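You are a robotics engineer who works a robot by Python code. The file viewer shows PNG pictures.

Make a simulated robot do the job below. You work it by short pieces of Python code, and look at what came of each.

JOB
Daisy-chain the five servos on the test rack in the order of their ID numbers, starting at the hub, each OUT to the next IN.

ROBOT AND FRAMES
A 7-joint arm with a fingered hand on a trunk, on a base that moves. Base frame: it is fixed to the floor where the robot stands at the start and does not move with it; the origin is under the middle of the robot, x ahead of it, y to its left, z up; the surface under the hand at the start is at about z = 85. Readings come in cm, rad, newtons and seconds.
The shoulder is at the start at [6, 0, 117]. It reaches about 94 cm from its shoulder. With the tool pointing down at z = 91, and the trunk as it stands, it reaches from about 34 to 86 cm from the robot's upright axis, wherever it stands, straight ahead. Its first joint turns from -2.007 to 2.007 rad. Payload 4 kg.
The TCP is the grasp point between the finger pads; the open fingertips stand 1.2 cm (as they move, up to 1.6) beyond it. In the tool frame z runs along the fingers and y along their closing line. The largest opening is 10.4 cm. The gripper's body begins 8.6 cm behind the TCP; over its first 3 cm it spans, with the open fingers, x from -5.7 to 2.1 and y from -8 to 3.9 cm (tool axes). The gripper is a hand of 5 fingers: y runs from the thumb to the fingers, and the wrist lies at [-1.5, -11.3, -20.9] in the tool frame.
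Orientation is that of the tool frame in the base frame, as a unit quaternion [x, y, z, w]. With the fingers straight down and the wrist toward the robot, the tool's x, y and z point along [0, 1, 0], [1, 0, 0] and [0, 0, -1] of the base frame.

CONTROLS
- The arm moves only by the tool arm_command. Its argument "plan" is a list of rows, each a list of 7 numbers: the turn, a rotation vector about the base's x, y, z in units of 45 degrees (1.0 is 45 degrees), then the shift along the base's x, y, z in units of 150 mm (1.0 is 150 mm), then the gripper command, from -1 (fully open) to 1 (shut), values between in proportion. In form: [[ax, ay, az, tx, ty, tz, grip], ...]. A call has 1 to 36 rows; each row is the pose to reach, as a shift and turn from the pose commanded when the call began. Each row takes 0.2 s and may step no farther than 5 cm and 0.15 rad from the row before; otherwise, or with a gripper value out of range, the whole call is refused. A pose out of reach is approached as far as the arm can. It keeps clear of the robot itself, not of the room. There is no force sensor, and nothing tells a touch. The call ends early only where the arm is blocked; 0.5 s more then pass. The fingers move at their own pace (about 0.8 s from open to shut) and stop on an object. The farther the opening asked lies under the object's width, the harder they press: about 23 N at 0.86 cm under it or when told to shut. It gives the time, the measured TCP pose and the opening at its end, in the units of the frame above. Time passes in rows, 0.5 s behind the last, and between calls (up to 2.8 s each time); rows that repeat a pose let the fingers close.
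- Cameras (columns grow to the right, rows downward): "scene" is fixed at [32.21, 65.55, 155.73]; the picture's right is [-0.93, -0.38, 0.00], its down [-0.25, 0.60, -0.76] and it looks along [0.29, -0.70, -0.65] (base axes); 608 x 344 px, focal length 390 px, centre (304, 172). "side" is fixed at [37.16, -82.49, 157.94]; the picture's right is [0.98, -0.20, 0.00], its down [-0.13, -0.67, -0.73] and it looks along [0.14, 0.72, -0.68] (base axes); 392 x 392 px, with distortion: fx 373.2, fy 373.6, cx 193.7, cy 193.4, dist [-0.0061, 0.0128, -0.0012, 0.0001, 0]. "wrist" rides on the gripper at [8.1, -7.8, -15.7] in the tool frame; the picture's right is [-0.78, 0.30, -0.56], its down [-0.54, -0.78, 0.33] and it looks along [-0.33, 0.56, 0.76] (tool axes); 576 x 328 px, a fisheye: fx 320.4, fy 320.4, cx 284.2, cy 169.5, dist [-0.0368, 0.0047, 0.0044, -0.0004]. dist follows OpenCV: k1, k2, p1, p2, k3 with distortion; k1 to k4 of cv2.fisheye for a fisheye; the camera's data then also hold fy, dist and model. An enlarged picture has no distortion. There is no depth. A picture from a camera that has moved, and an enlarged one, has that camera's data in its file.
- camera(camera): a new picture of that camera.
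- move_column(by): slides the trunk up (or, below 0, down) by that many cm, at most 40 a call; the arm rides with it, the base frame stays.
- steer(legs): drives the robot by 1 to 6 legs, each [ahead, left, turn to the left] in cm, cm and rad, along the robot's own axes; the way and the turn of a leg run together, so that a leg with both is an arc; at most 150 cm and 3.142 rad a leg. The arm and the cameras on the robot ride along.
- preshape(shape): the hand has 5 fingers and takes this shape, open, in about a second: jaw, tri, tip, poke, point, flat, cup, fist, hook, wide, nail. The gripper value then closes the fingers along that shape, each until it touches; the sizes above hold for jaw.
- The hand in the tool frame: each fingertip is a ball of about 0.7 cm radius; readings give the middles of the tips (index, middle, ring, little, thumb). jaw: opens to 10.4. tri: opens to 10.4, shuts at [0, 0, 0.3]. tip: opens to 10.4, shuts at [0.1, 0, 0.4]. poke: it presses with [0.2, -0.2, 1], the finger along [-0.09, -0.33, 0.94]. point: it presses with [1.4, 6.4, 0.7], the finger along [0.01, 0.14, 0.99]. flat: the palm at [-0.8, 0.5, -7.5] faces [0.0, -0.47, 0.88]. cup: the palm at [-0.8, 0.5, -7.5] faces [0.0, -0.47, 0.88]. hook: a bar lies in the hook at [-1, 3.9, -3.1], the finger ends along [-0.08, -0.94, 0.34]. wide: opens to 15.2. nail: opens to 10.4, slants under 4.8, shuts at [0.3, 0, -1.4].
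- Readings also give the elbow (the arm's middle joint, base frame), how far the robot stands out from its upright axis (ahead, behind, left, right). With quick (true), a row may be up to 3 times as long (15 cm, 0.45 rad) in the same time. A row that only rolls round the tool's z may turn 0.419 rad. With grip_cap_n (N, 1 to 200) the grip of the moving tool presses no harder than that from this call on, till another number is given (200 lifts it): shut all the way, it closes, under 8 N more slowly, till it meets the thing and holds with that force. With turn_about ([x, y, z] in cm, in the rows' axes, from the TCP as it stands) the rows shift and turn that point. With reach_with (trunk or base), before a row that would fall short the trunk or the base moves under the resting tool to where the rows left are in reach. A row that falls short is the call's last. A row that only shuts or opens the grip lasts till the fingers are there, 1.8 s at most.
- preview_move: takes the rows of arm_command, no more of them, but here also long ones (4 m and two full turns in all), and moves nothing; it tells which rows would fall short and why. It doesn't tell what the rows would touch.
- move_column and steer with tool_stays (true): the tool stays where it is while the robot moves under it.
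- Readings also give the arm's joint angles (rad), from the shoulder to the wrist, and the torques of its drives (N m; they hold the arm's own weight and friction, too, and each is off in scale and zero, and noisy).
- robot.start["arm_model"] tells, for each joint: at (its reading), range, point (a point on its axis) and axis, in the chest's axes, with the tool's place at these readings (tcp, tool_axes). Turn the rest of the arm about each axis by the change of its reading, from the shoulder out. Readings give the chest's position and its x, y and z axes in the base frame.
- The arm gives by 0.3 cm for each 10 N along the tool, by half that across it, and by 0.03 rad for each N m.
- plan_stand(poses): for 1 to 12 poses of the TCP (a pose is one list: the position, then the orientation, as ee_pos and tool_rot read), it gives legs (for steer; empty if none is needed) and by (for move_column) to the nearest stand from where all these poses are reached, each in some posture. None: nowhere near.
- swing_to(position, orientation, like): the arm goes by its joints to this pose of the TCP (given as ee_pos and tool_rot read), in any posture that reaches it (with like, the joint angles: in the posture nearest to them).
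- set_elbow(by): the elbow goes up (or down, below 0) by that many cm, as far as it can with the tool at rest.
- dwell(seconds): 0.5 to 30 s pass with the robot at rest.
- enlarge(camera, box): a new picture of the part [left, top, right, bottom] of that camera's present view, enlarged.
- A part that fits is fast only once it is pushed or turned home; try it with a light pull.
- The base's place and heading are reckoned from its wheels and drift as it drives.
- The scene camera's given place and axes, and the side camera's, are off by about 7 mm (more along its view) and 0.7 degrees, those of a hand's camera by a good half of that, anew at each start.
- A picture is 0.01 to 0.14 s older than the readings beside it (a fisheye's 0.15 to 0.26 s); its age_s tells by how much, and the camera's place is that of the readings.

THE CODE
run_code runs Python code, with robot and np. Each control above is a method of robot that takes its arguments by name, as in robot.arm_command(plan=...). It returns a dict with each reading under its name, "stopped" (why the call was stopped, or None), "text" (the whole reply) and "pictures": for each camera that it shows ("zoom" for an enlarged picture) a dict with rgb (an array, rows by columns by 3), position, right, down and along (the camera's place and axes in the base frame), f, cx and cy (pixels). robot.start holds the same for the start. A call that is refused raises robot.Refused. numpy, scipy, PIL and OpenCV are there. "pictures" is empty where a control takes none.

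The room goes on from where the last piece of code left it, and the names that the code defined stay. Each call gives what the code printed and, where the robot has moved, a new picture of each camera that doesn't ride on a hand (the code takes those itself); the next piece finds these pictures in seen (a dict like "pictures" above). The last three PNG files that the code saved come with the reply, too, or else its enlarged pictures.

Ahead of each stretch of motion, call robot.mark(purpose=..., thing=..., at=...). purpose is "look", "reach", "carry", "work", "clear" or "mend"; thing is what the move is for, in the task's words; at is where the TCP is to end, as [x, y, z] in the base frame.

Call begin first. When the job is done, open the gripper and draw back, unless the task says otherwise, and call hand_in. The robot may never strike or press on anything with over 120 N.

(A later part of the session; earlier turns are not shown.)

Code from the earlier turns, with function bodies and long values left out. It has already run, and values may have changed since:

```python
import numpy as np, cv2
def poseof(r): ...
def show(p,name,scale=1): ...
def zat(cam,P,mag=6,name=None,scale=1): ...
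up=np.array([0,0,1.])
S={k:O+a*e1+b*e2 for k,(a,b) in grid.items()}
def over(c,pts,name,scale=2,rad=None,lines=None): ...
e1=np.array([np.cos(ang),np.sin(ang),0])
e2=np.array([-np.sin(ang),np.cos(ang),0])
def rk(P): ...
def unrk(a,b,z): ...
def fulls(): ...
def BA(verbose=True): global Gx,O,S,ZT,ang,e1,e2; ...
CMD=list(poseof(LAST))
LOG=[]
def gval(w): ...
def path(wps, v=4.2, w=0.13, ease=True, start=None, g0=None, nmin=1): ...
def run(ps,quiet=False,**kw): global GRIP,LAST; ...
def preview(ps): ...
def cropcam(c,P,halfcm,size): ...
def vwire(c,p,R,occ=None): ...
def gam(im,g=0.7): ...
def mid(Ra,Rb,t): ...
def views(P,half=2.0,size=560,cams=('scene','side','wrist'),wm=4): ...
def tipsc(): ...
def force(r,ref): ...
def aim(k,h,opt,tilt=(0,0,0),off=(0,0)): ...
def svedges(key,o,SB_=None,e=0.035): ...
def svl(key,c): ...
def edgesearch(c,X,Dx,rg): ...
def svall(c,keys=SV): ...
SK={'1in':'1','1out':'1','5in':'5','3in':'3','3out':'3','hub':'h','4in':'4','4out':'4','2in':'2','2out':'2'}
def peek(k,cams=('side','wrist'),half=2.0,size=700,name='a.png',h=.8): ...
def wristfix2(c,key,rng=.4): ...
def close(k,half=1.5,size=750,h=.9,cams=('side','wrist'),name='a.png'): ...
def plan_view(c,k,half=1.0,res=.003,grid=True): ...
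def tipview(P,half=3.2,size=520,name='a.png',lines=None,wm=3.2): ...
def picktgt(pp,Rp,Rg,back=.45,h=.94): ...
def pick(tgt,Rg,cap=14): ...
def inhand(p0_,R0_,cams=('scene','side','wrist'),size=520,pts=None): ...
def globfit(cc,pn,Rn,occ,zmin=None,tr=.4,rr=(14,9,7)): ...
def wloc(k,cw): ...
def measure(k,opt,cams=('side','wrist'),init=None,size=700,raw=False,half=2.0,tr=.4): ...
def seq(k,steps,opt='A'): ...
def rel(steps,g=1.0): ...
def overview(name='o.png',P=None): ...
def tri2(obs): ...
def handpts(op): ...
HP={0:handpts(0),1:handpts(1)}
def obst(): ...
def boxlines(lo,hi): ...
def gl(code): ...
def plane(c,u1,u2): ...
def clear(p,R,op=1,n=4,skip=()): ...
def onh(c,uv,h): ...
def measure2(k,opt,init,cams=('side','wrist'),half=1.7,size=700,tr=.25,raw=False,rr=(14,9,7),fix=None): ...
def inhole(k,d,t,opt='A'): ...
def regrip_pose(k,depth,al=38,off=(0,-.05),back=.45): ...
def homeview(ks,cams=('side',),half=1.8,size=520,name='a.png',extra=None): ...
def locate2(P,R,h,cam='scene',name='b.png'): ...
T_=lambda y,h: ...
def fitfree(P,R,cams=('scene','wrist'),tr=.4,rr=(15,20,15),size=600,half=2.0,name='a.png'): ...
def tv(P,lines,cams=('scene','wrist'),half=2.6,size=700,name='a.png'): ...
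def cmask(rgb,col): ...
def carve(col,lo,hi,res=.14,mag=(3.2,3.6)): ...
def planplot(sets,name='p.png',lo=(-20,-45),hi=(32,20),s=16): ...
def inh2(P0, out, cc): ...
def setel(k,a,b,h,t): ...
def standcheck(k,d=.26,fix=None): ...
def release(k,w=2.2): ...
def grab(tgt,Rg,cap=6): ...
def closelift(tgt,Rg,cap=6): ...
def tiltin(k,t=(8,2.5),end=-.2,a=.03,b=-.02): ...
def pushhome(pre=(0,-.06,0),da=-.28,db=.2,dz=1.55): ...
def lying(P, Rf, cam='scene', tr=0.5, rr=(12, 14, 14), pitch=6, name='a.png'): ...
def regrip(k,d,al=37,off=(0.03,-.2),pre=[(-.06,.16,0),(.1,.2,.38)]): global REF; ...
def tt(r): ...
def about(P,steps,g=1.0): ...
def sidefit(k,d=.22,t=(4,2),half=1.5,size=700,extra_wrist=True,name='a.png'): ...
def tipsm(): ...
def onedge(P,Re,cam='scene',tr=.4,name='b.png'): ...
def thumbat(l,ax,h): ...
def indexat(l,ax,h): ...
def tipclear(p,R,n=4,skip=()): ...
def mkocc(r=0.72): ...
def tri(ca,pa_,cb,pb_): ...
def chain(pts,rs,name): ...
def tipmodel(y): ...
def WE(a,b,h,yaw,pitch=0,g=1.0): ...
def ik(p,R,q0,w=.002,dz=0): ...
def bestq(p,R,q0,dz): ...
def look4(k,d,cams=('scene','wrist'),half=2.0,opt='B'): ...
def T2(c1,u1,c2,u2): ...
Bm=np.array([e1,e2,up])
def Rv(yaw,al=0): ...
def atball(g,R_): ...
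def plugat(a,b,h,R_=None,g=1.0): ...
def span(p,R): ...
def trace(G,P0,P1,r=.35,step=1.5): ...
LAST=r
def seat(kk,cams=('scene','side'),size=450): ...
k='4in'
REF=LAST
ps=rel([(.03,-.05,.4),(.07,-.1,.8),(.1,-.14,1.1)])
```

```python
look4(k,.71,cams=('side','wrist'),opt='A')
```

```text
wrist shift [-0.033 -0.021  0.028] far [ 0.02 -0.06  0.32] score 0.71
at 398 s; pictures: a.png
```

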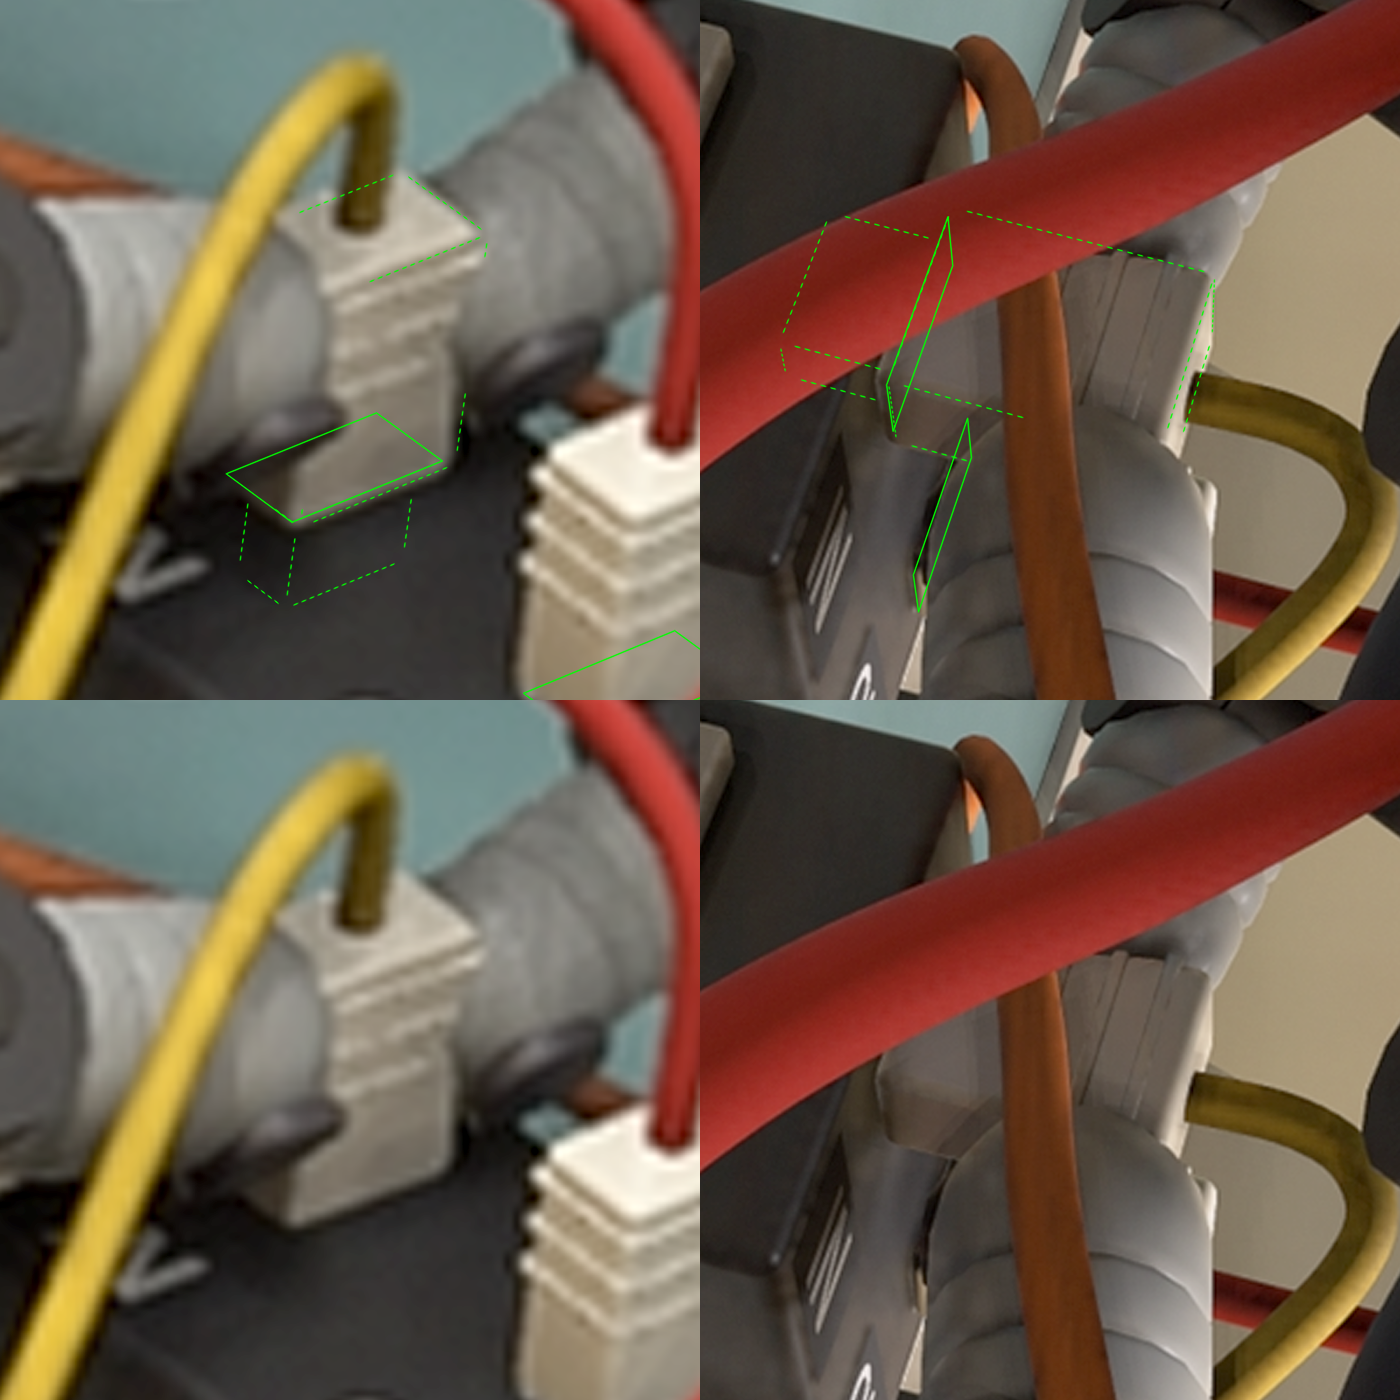

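```python
ps=rel([(.03,0,.09),(.05,0,.17)])
r=run(ps); print(force(LAST,REF))
```

```text
t 398.7 tcp [  8.904 -11.855  89.25 ] err [-0.026 -0.077 -0.14 ] rot [-0.21  0.19  0.06] w 0.49 tips [0.33, 1.11, -1.27] [0.3, -1.12, -1.59] 
 q [-0.227, 1.037, -0.016, 1.646, 1.321, -0.86, -1.642] tau [-0.33, -27.73, -1.43, -3.18, -0.41, -1.18, -0.03] elbow [-18.   1. 135.]
["joints allow a turn about the tool's z of: [2.269, -0.698]"]
[ 3.1 -1.5 -6.5]
at 399 s; pictures: scene, side
```

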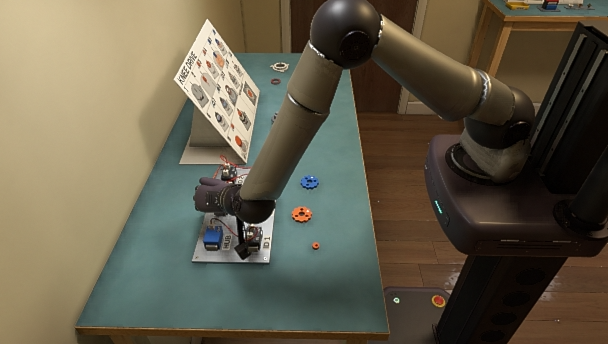

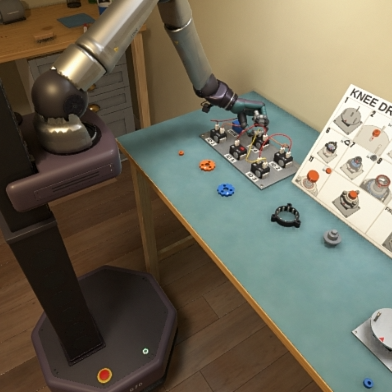

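```python
look4(k,.71,cams=('side','wrist'),opt='A')
p0_,R0_=CMD[0].copy(),CMD[1].copy(); g2=gval(2.1)
first=[(p0_-.2*up+.03*e1,R0_,1.0),(p0_-.2*up+.03*e1,R0_,g2),(p0_+.7*e2-.05*up,R0_,g2),(p0_+1.5*e2+.6*up,R0_,g2)]
Rend=Rv(90,-20)
wps=[(p0_+2.6*e2+4*up,R0_,gval(2.6)),(unrk(4,-3,ZT+17),mid(R0_,Rend,.4),gval(7)),(unrk(-10,2,ZT+27),Rend,-1.0)]
ps=path(wps,v=4,start=first[-1][:2],g0=g2); print(len(ps))
print([clear(p,R,1,1)[0] for p,R,g in first+ps]); preview(first+ps)
```

```text
wrist shift [-0.081 -0.015 -0.107] far [ 0.11  0.12 -0.02] score 0.75
10
[(0.49, 'p4in', 'index'), (0.49, 'p4in', 'index'), (0.49, 'p4in', 'index'), (0.9, 'p4in', 'nails'), (2.38, 'p4in', 'nails'), (5.91, 'p4in', 'nails'), (8.13, 'phub', 'index'), (10.56, 'phub', 'nails'), (13.18, 'p1out', 'nails'), (15.57, 'p1in', 'nails'), (17.77, 'p1in', 'nails'), (20.1, 'p1in', 'nails'), (22.12, 'p1in', 'nails'), (23.31, 'p1in', 'nails')]
every row is in reach
fingertips at the last pose, as now bent (base frame): [[55.4, 17.3, 113.2], [54.0, 17.2, 117.9], [54.2, 15.9, 119.2], [54.5, 14.9, 119.9], [53.3, 16.5, 113.4]]
at 399 s; pictures: scene, side, a.png
```

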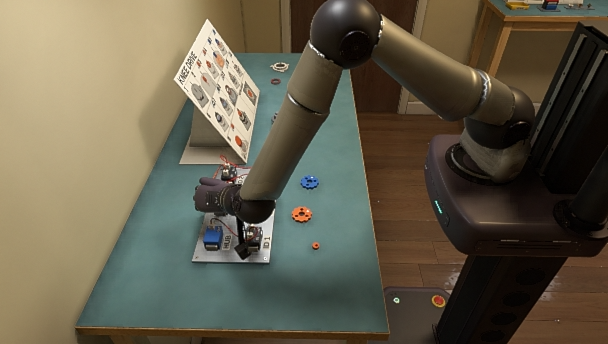

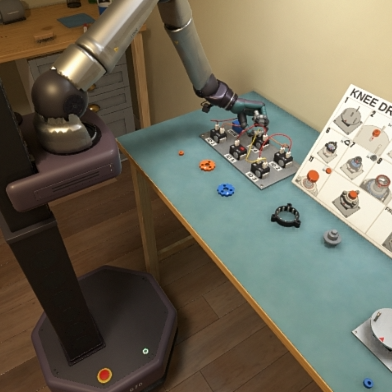

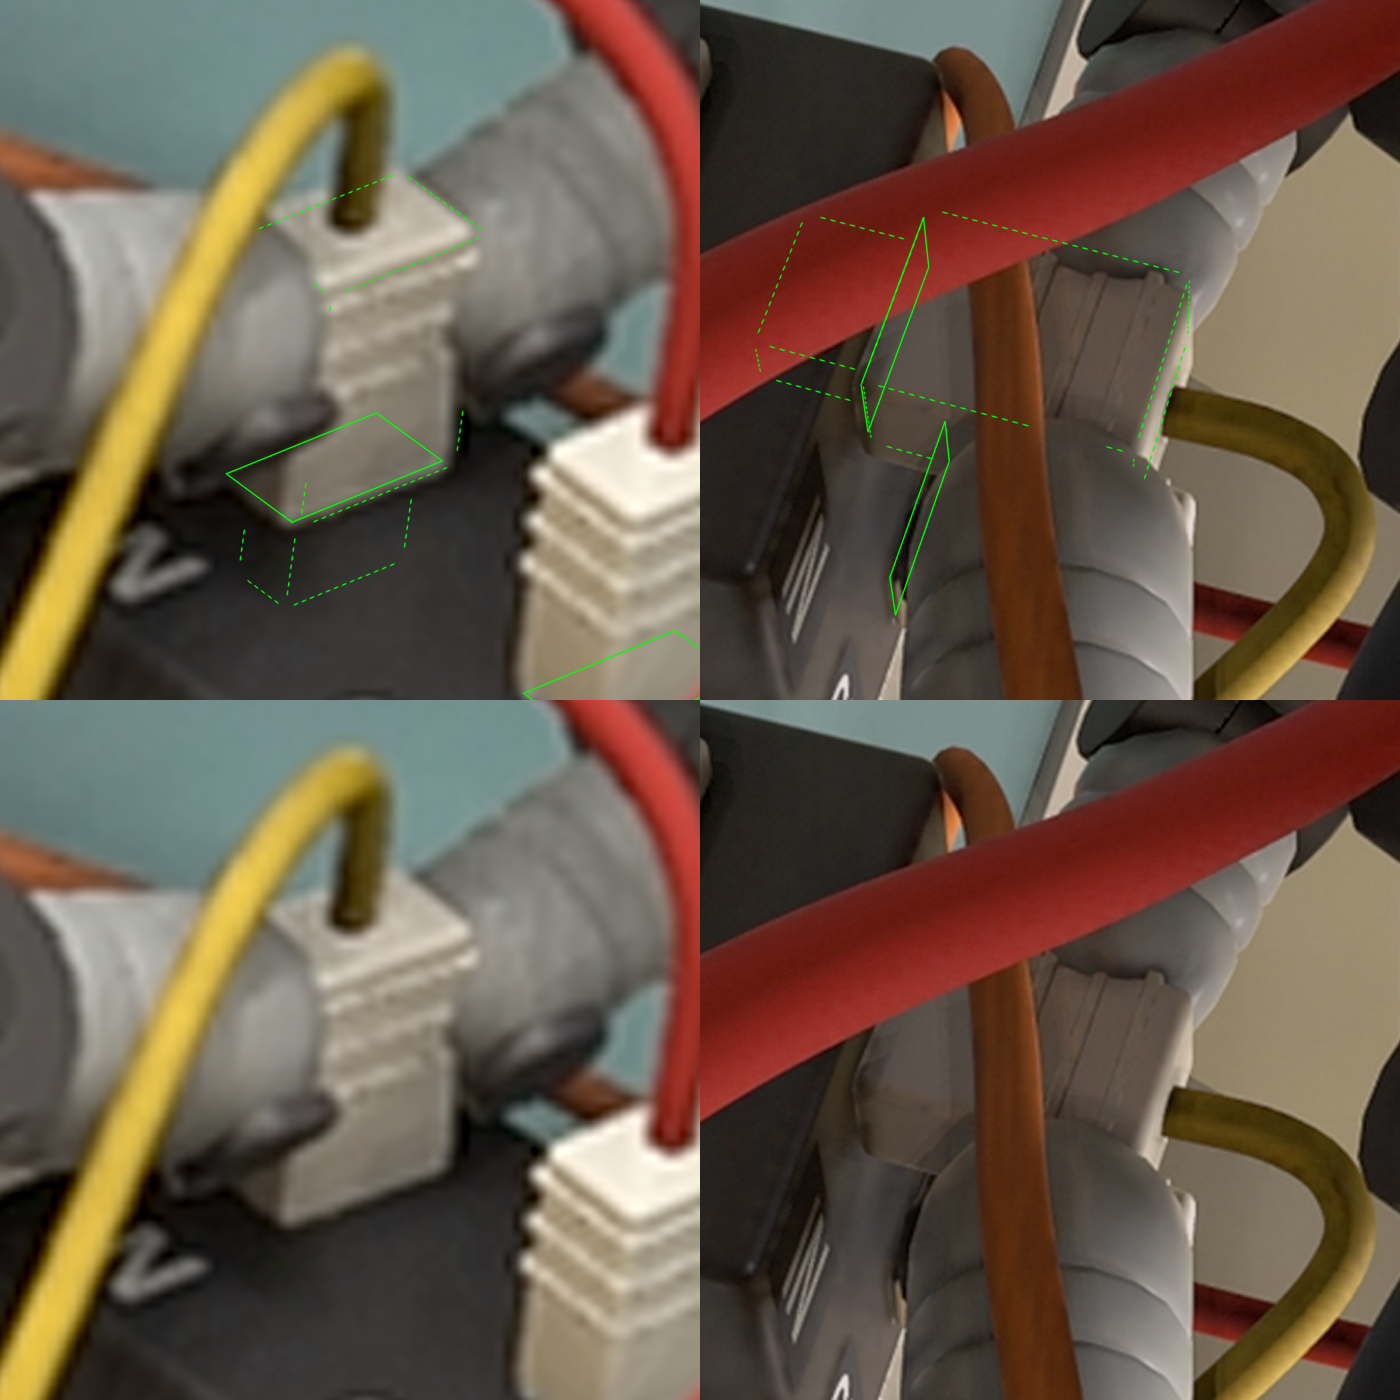

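```python
first=[(p0_-.27*up+.06*e1,R0_,1.0),(p0_-.27*up+.06*e1,R0_,g2),(p0_+.7*e2-.1*up+.06*e1,R0_,g2),(p0_+1.5*e2+.6*up,R0_,g2)]
wps=[(p0_+2.6*e2+4*up,R0_,gval(2.6)),(unrk(3,-5,ZT+17),mid(R0_,Rend,.4),gval(7)),(unrk(-15,-2,ZT+26),Rend,-1.0)]
ps=path(wps,v=4,start=first[-1][:2],g0=g2); preview(first+ps)
robot.mark(purpose='clear',thing='plug in ID4 IN',at=[float(x) for x in ps[-1][0]])
r=run(first+ps)
```

```text
every row is in reach
fingertips at the last pose, as now bent (base frame): [[52.2, 11.7, 112.2], [50.8, 11.6, 116.9], [51.0, 10.4, 118.2], [51.3, 9.4, 118.9], [50.1, 11.0, 112.4]]
t 403.2 tcp [-15.16   -2.139 111.01 ] err [-0.16  -0.139  0.033] rot [-0.1  -0.16 -0.13] w 9.93 tips [-0.02, 5.8, 0.34] [-0.06, -5.95, 0.05] 
 q [-0.161, -0.173, 0.248, 2.356, 2.248, -0.621, -2.189] tau [-0.01, -4.87, -0.07, -5.41, -0.82, 0.19, 0.1] elbow [-53.  -7. 151.]
["joints allow a turn about the tool's z of: [5.585, -0.175]"]
at 403 s; pictures: scene, side
```

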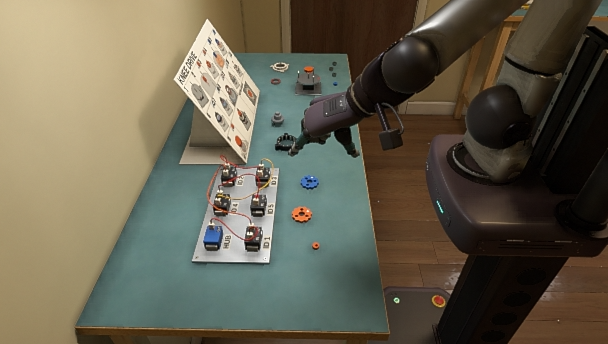

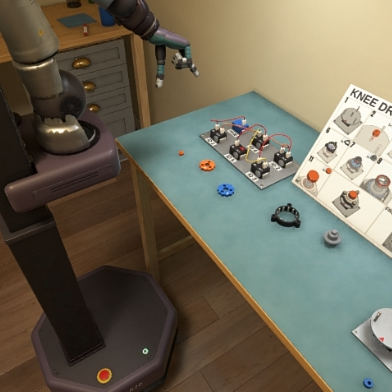

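```python
im=[seat(kk,size=400) for kk in ['hub','1in','1out','2in','2out','3in','3out','4in','4out','5in']]
show(np.vstack([np.hstack(im[i:i+2]) for i in range(0,10,2)]),'b.png')
P=unrk(4,-11.5,ZT+4); fulls()
a_=cropcam(zat('scene',P,2.3),P,17,900)['rgb']; b_=cropcam(zat('side',P,3.3),P,17,900)['rgb']
show(np.hstack([a_,b_]),'a.png')
```

```text
hub base a,b,h [-0.04  0.01  0.04] tilt [ 2.1 -1.  -3.9] [145, 130]
1in base a,b,h [-0.06 -0.01  0.05] tilt [-0.8  0.8 -3.8] [110, 149]
1out base a,b,h [-0.03  0.02  0.13] tilt [-0.7  1.3 -2.7] [118, 148]
2in base a,b,h [-0.04  0.02  0.04] tilt [ 0.1 -0.3 -4.3] [150, 145]
2out base a,b,h [-0.06  0.    0.05] tilt [-0.1 -0.7 -3.3] [115, 146]
3in base a,b,h [-0.04  0.    0.08] tilt [-0.9  2.2 -4.6] [150, 102]
3out base a,b,h [-0.06 -0.01  0.06] tilt [-1.6 -0.2 -3.2] [123, 149]
4in base a,b,h [-0.05  0.01  0.04] tilt [-0.9 -0.6 -5.1] [145, 142]
4out base a,b,h [0.01 0.01 0.06] tilt [ 2.1 -2.  -2.7] [118, 114]
5in base a,b,h [-0.08 -0.01  0.07] tilt [ 2.2 -1.8 -5.7] [148, 143]
at 403 s; pictures: b.png, a.png
```

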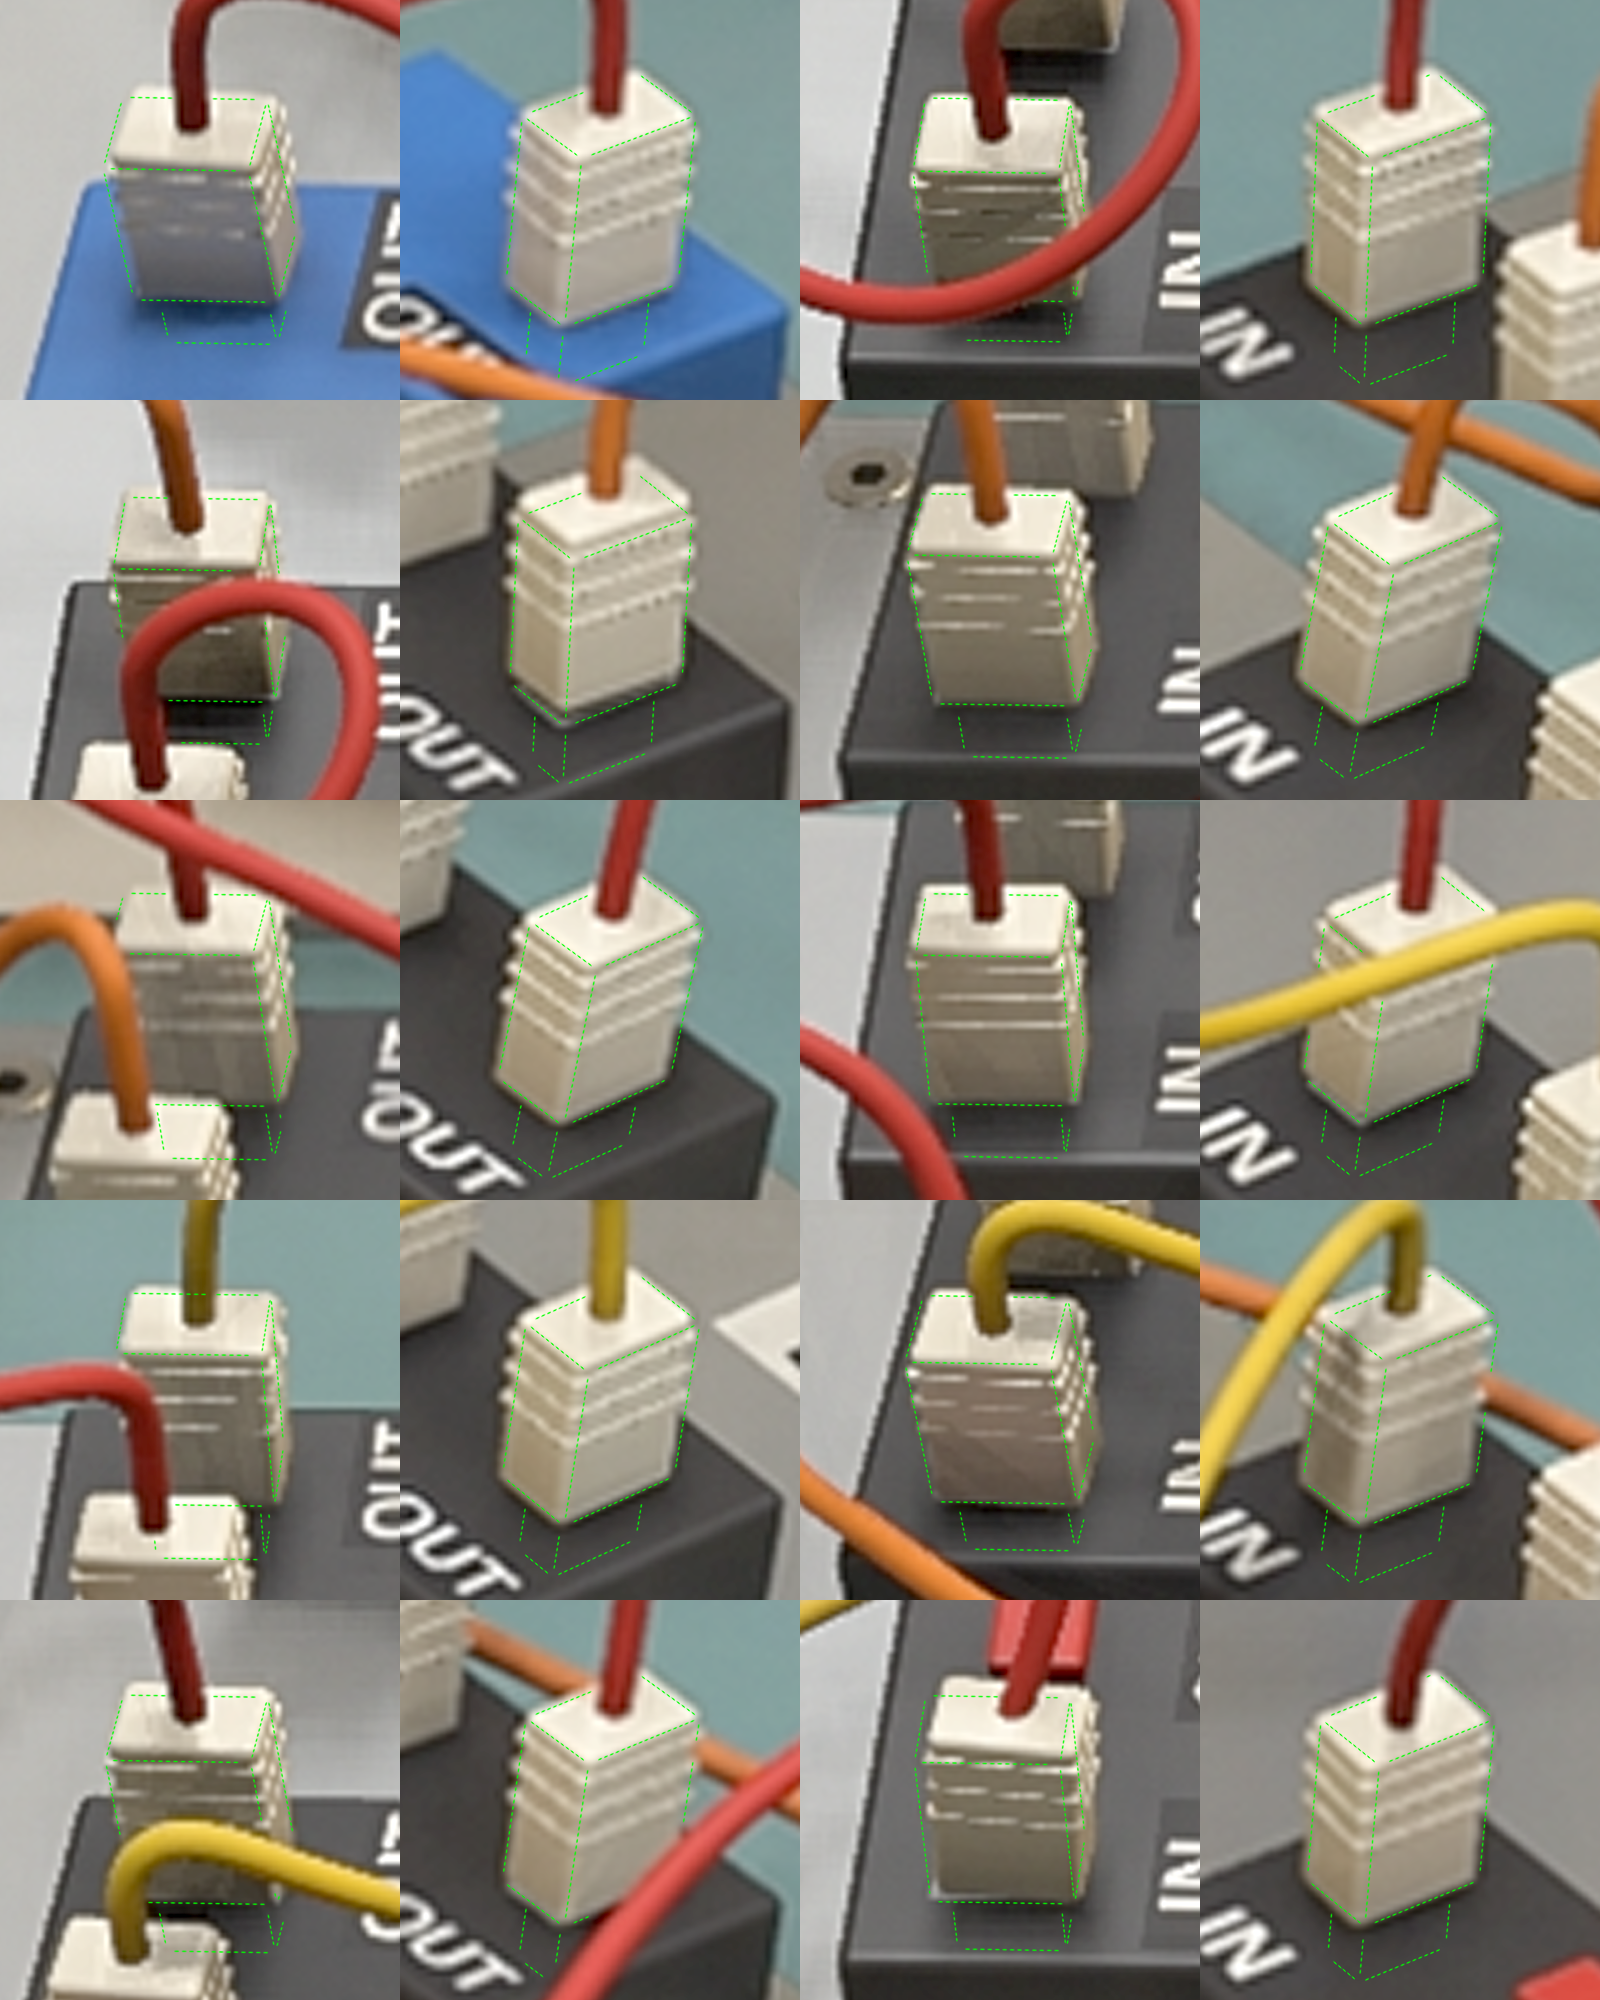

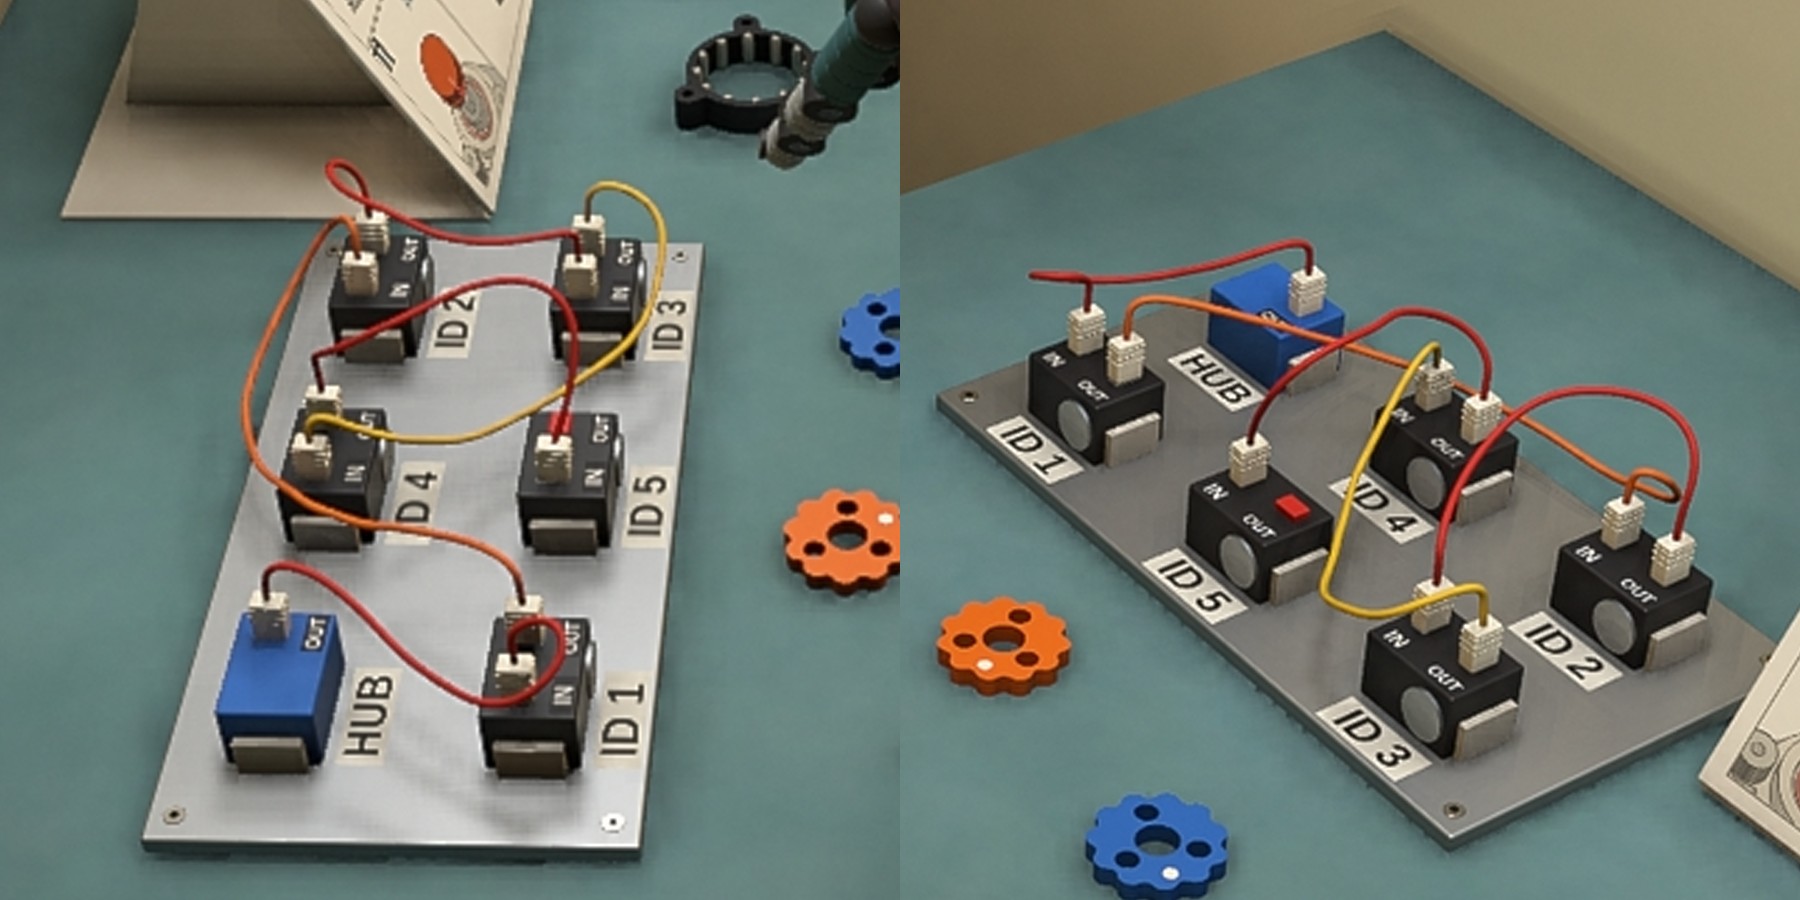

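```python
fulls(); rows=[]
for kk in ['1out','1in','3in','5in']:
    ims=[]
    for cam in ('side','scene','wrist'):
        try:
            acc=[cropcam(zat(cam,S[kk]+up*.3,6),S[kk]+up*.3,1.2,450)['rgb'].astype(float) for _ in range(3)]
            ims.append(gam(np.mean(acc,0).astype(np.uint8),.7))
        except Exception as e: ims.append(np.zeros((450,450,3),np.uint8)); print(kk,cam,str(e)[:80])
    rows.append(np.hstack(ims))
show(np.vstack(rows),'a.png')
for i_ in range(73,83): r_=LOG[i_]; print(i_,r_['clock'],r_['gripper_width'],(rk(poseof(r_)[0])-[0,0,ZT]).round(2),(Bm@poseof(r_)[1][:,2]).round(2),force(r_,LOG[73]))
```

```text
73 175.2 0.76 [ 0.01 -3.76  5.8 ] [-0.05 -0.8  -0.6 ] [0. 0. 0.]
74 176.8 0.8 [ 0.3  -4.02  4.79] [ 0.01 -0.76 -0.65] [-0.1  0.7  4. ]
75 178.1 0.66 [ 0.43 -4.05  4.81] [ 0.05 -0.82 -0.57] [0.5 1.6 1.9]
76 178.9 0.65 [ 0.36 -3.99  4.66] [ 0.05 -0.82 -0.57] [1.7 0.7 5.1]
77 179.8 0.58 [ 0.29 -3.76  4.53] [ 0.05 -0.82 -0.57] [ 5.4  0.  12.3]
78 181.0 0.62 [ 0.03 -3.98  4.54] [ 0.05 -0.82 -0.57] [5.8 1.5 4.1]
79 183.5 2.14 [ 0.06 -4.07  4.7 ] [-0.   -0.81 -0.59] [ 0.2  1.1 -1.9]
80 185.6 0.74 [ 0.04 -4.14  3.83] [ 0.   -0.81 -0.59] [ 3.1 -3.4 19.7]
81 186.7 0.57 [ 0.06 -4.16  4.17] [ 0.   -0.81 -0.59] [  3.8  -1.1 -11. ]
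82 187.6 2.45 [ 0.04 -3.59  5.29] [ 0.   -0.81 -0.58] [ 0.5  0.7 -0.6]
at 403 s; pictures: a.png
```

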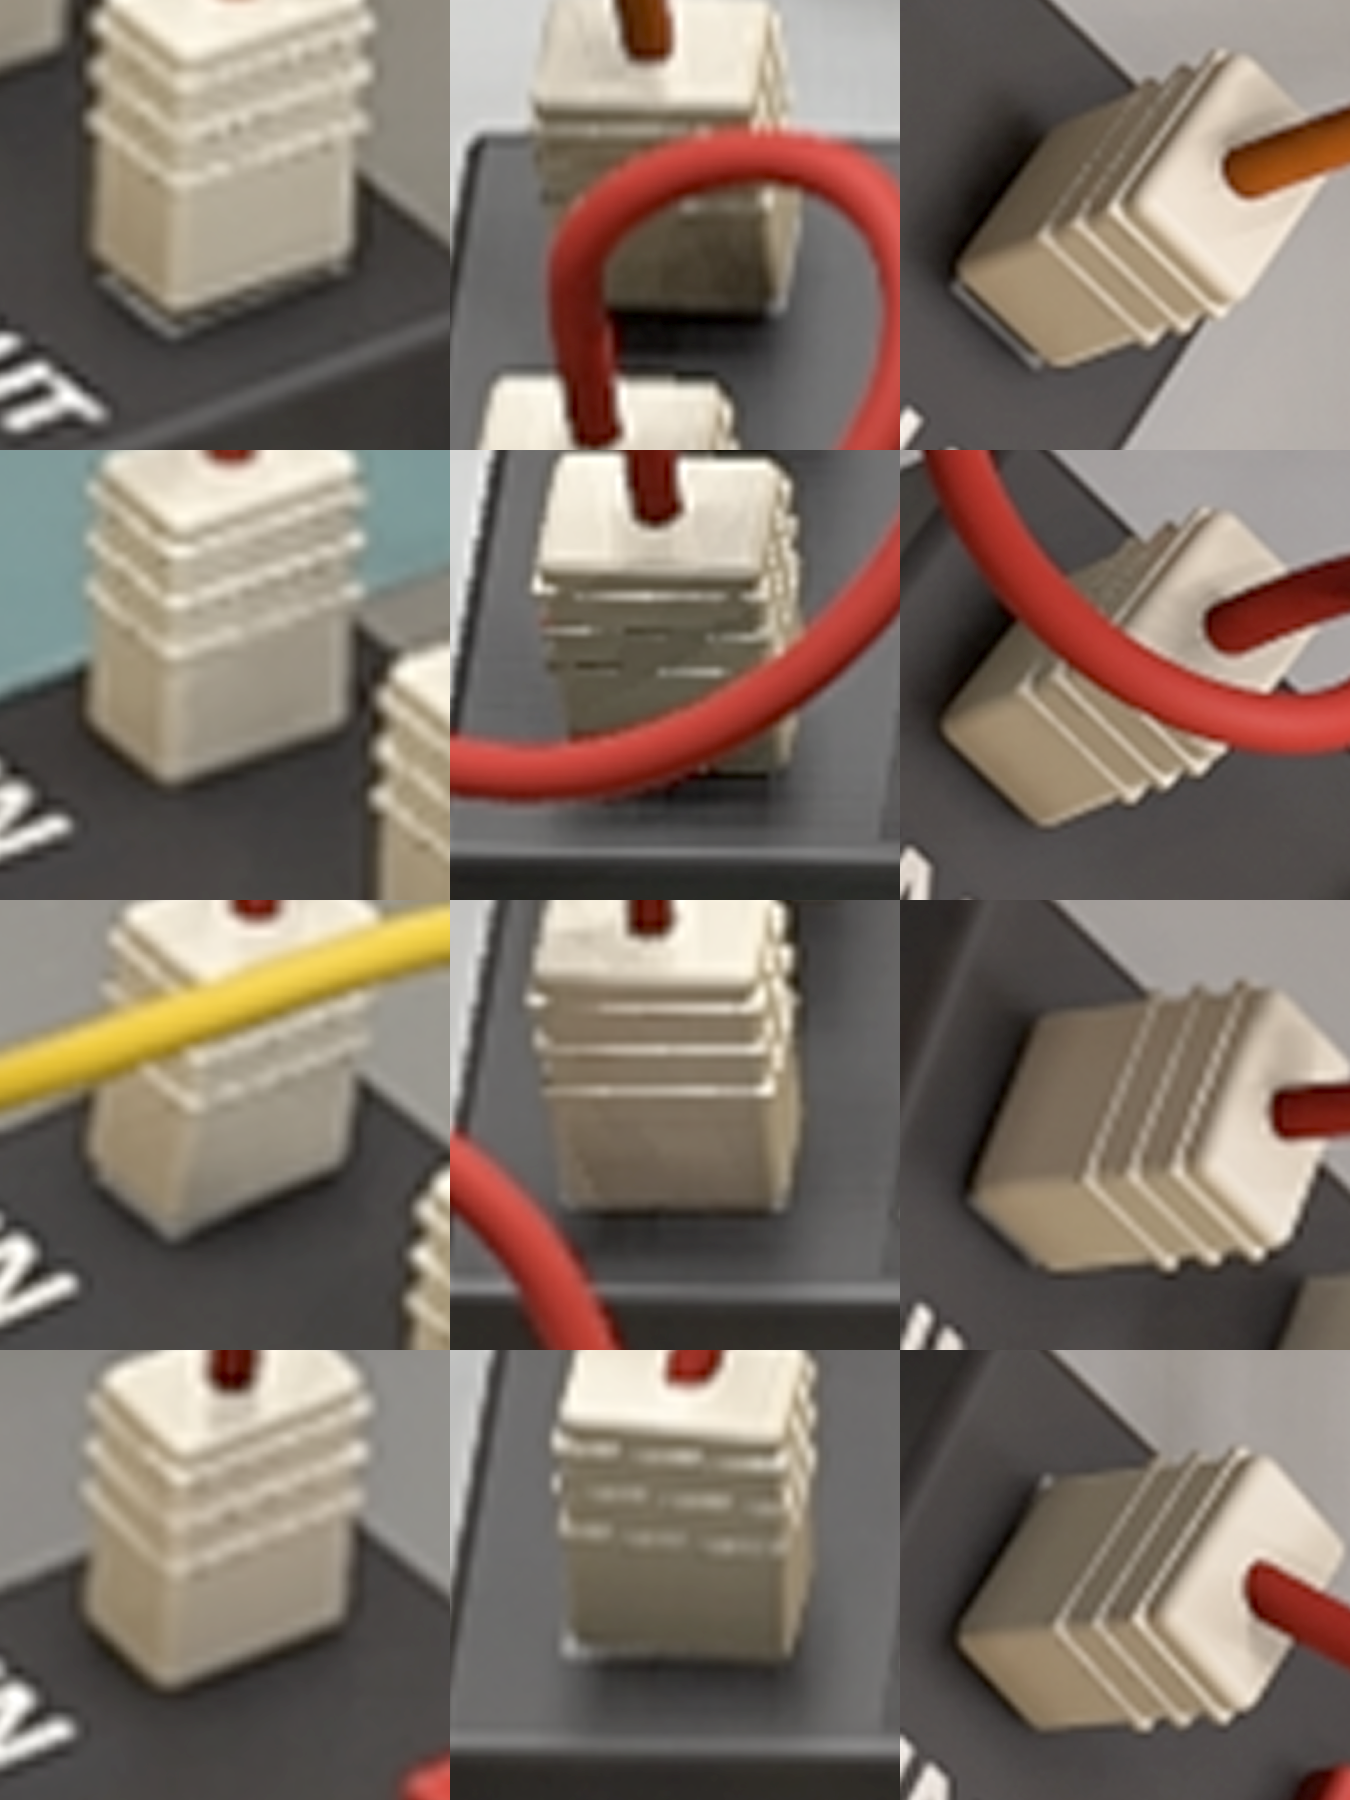

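```python
G=carve('red',(-4,-4,3.5),(11,6,9.5),res=.1,mag=(3,3.6)); Cr,ln=trace(G,np.array([0,0,5.3]),np.array([9,-2.6,5.3]),r=.4,step=1.0); print(Cr.round(1),ln)
Go=carve('orange',(-1,-10,3),(10,-1,9),res=.1,mag=(3,3.6)); Co,ln=trace(Go,np.array([0,-2.6,5.3]),np.array([9,-9,4.]),r=.6,step=1); print(Co.round(1))
def cordclear(p,R,C,op=1):
    P_,r_,nm=HP[op]; X=rk(P_@R.T+p)-[0,0,ZT]; Cd=np.vstack([np.linspace(a,b,4) for a,b in zip(C[:-1],C[1:])]); d=np.linalg.norm(X[:,None]-Cd[None],axis=2)-r_[:,None]-.15; i,j=np.unravel_index(d.argmin(),d.shape); return round(float(d[i,j]),1),nm[i],Cd[j].round(0).tolist()
k='1out'
for al in (37,45,55):
    pt,Rt=regrip_pose(k,.62,al=al,off=(.03,-.08),back=.42); print(al,clear(pt,Rt,1,4))
    for db,dh in ((0,0),(.5,.6),(.7,1.5),(.8,2.5),(.8,3.5)):
        p_=pt+db*e2+dh*up; print('  ',db,dh,cordclear(p_,Rt,Cr),cordclear(p_,Rt,Co),clear(p_,Rt,1,1))
```

```text
[[-0.  -0.1  5.8]
 [-0.2 -0.2  6.8]
 [-1.2 -0.   7.4]
 [-1.8  1.   7.1]
 [-1.3  1.7  6.5]
 [-0.4  2.1  6. ]
 [ 0.8  1.9  5.6]
 [ 1.8  1.4  5.5]
 [ 2.8  0.8  5.5]
 [ 3.7  0.   5.7]
 [ 4.5 -0.6  6. ]
 [ 5.3 -1.3  6.4]
 [ 6.2 -1.9  6.7]
 [ 7.2 -2.4  7. ]
 [ 8.5 -2.7  6.9]
 [ 8.9 -2.6  6.1]] 17.099126941043604
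[[ 0.  -2.6  5.9]
 [ 0.2 -2.7  6.9]
 [ 1.2 -3.4  7.2]
 [ 2.2 -4.   7. ]
 [ 3.1 -4.6  6.7]
 [ 4.  -5.1  6.3]
 [ 5.1 -5.6  5.9]
 [ 6.  -6.2  5.5]
 [ 7.4 -7.2  5. ]
 [ 8.2 -7.8  4.6]
 [ 9.  -8.5  4.4]]
37 [(0.47, 'p1out', 'thumb'), (0.57, 'ID1', 'thumb'), (0.93, 'ID1h', 'thumb'), (1.54, 'p1in', 'middle')]
   0 0 (-0.9, 'index', [5.0, -1.0, 6.0]) (-0.4, 'middle', [0.0, -3.0, 7.0]) [(0.47, 'p1out', 'thumb')]
   0.5 0.6 (-0.6, 'index', [5.0, -1.0, 6.0]) (0.3, 'middle', [0.0, -3.0, 7.0]) [(0.5, 'p1out', 'thumb')]
   0.7 1.5 (0.2, 'index', [5.0, -1.0, 6.0]) (0.9, 'index', [1.0, -3.0, 7.0]) [(0.96, 'p1out', 'thumb')]
   0.8 2.5 (1.0, 'thumb', [-1.0, -0.0, 7.0]) (0.8, 'nails', [1.0, -3.0, 7.0]) [(1.74, 'p1out', 'index')]
   0.8 3.5 (1.3, 'thumb', [-1.0, -0.0, 7.0]) (1.0, 'nails', [1.0, -3.0, 7.0]) [(2.61, 'p1out', 'nails')]
45 [(0.47, 'p1out', 'thumb'), (0.53, 'ID1', 'nails'), (0.9, 'ID1h', 'nails'), (1.59, 'ID1f', 'nails')]
   0 0 (-0.8, 'index', [5.0, -1.0, 6.0]) (-0.6, 'middle', [0.0, -3.0, 7.0]) [(0.47, 'p1out', 'thumb')]
   0.5 0.6 (-0.4, 'index', [5.0, -1.0, 6.0]) (0.1, 'middle', [0.0, -3.0, 7.0]) [(0.5, 'p1out', 'thumb')]
   0.7 1.5 (0.4, 'index', [5.0, -1.0, 6.0]) (0.9, 'index', [1.0, -3.0, 7.0]) [(0.97, 'p1out', 'index')]
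   0.8 2.5 (1.0, 'thumb', [-1.0, -0.0, 7.0]) (0.8, 'nails', [1.0, -3.0, 7.0]) [(1.7, 'p1out', 'nails')]
   0.8 3.5 (1.3, 'thumb', [-1.0, -0.0, 7.0]) (1.0, 'nails', [1.0, -3.0, 7.0]) [(2.56, 'p1out', 'nails')]
55 [(0.47, 'ID1', 'nails'), (0.47, 'p1out', 'thumb'), (0.84, 'ID1h', 'nails'), (1.54, 'ID1f', 'nails')]
   0 0 (-0.6, 'index', [5.0, -1.0, 6.0]) (-0.8, 'middle', [1.0, -3.0, 7.0]) [(0.47, 'ID1', 'nails')]
   0.5 0.6 (-0.2, 'index', [5.0, -1.0, 6.0]) (-0.1, 'middle', [0.0, -3.0, 7.0]) [(0.51, 'p1out', 'thumb')]
   0.7 1.5 (0.6, 'index', [5.0, -1.0, 6.0]) (0.8, 'middle', [1.0, -3.0, 7.0]) [(0.98, 'p1out', 'index')]
   0.8 2.5 (1.0, 'thumb', [-1.0, -0.0, 7.0]) (0.9, 'index', [1.0, -3.0, 7.0]) [(1.65, 'p1out', 'nails')]
   0.8 3.5 (1.3, 'thumb', [-1.0, -0.0, 7.0]) (1.0, 'nails', [1.0, -3.0, 7.0]) [(2.51, 'p1out', 'nails')]
at 403 s; pictures: 2294_zoom.png, 2298_zoom.png, 2299_zoom.png
```

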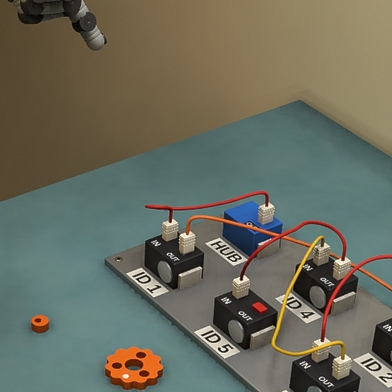

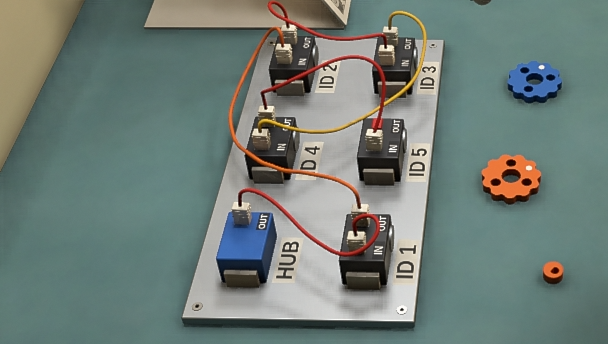

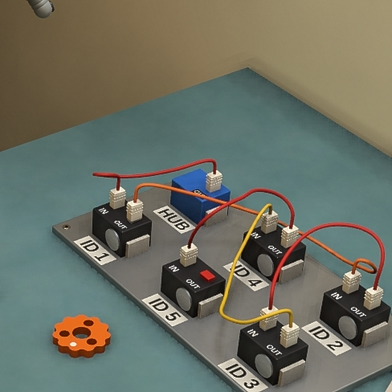

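```python
pt,Rt=regrip_pose(k,.62,al=37,off=(.03,-.08),back=.4); g2=gval(2.1)
ps=path([(unrk(-4,-2.5,ZT+16),mid(CMD[1],Rt,.8),gval(2.6)),(pt+.8*e2+5*up,Rt,g2),(pt+.75*e2+2.4*up,Rt,g2)],v=4)+[(pt+.65*e2+1.3*up,Rt,g2),(pt+.35*e2+.45*up,Rt,g2),(pt+.05*e2+.05*up,Rt,g2),(pt,Rt,g2)]
print([clear(p,R,1,1)[0] for p,R,g in ps]); preview(ps)
robot.mark(purpose='mend',thing='orange plug not fully home in ID1 OUT',at=[float(x) for x in pt])
r=run(ps); REF=LAST
```

```text
[(22.36, 'p1out', 'nails'), (18.96, 'p1out', 'nails'), (15.54, 'p1out', 'nails'), (12.13, 'p1out', 'nails'), (8.94, 'p1out', 'nails'), (5.89, 'p1out', 'nails'), (3.14, 'p1out', 'nails'), (1.63, 'p1out', 'index'), (0.81, 'p1out', 'thumb'), (0.47, 'p1out', 'thumb'), (0.47, 'p1out', 'thumb'), (0.47, 'p1out', 'thumb')]
every row is in reach
fingertips at the last pose, as now bent (base frame): [[71.6, 16.2, 89.2], [64.6, 17.1, 92.9], [64.4, 16.8, 94.7], [64.4, 16.5, 96.0], [60.7, 12.1, 89.3]]
t 405.9 tcp [ 0.02  -3.914 89.32 ] err [-0.01   0.037  0.087] rot [-0.01  0.12  0.01] w 2.03 tips [0.34, 1.75, -1.36] [0.21, -1.8, -1.47] 
 q [-0.349, 0.984, 0.129, 1.848, 1.388, -1.091, -1.518] tau [0.0, -21.51, -0.17, -2.07, -0.59, -0.56, 0.13] elbow [-20.   4. 136.]
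["joints allow a turn about the tool's z of: [5.585, -0.873]"]
at 406 s; pictures: scene, side
```

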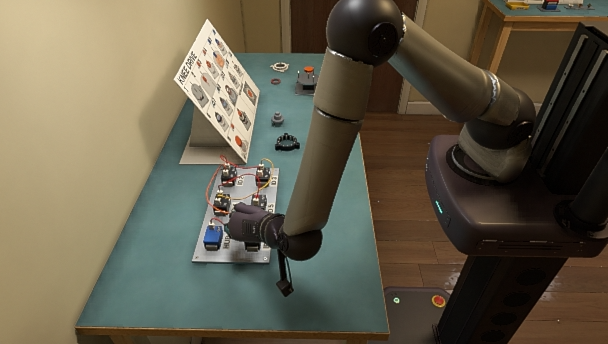

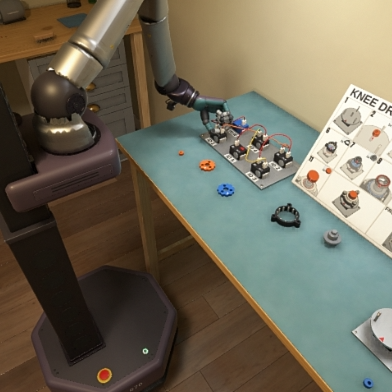

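```python
cc=views(S[k]+up*1.2,3.0,800,cams=('side','wrist'),wm=3.4)
cw=zat('wrist',S[k],2.6); sh=wristfix2(cw,SK[k]); cc[1]['position']=np.array(cc[1]['position'])-sh
p_,R_=inhole(k,.62,(0,1))
show(np.hstack([over(dict(c,rgb=gam(c['rgb'])),tipsc()[[0,4]],None,1,.72,vwire(c,p_,R_,mkocc())) for c in cc]),'a.png')
print(((tipsc()[[0,4]]-p_)@R_).round(2).tolist(),((tipsm()[[0,4]]-p_)@R_).round(2).tolist())
```

```text
wrist shift [-0.118 -0.026 -0.16 ] far [-0.07 -0.06 -0.07] score 0.66
[[-0.27, -1.75, -0.06], [-0.38, 1.8, -0.05]] [[-0.36, -1.74, -0.02], [-0.47, 1.81, -0.01]]
at 406 s; pictures: a.png
```

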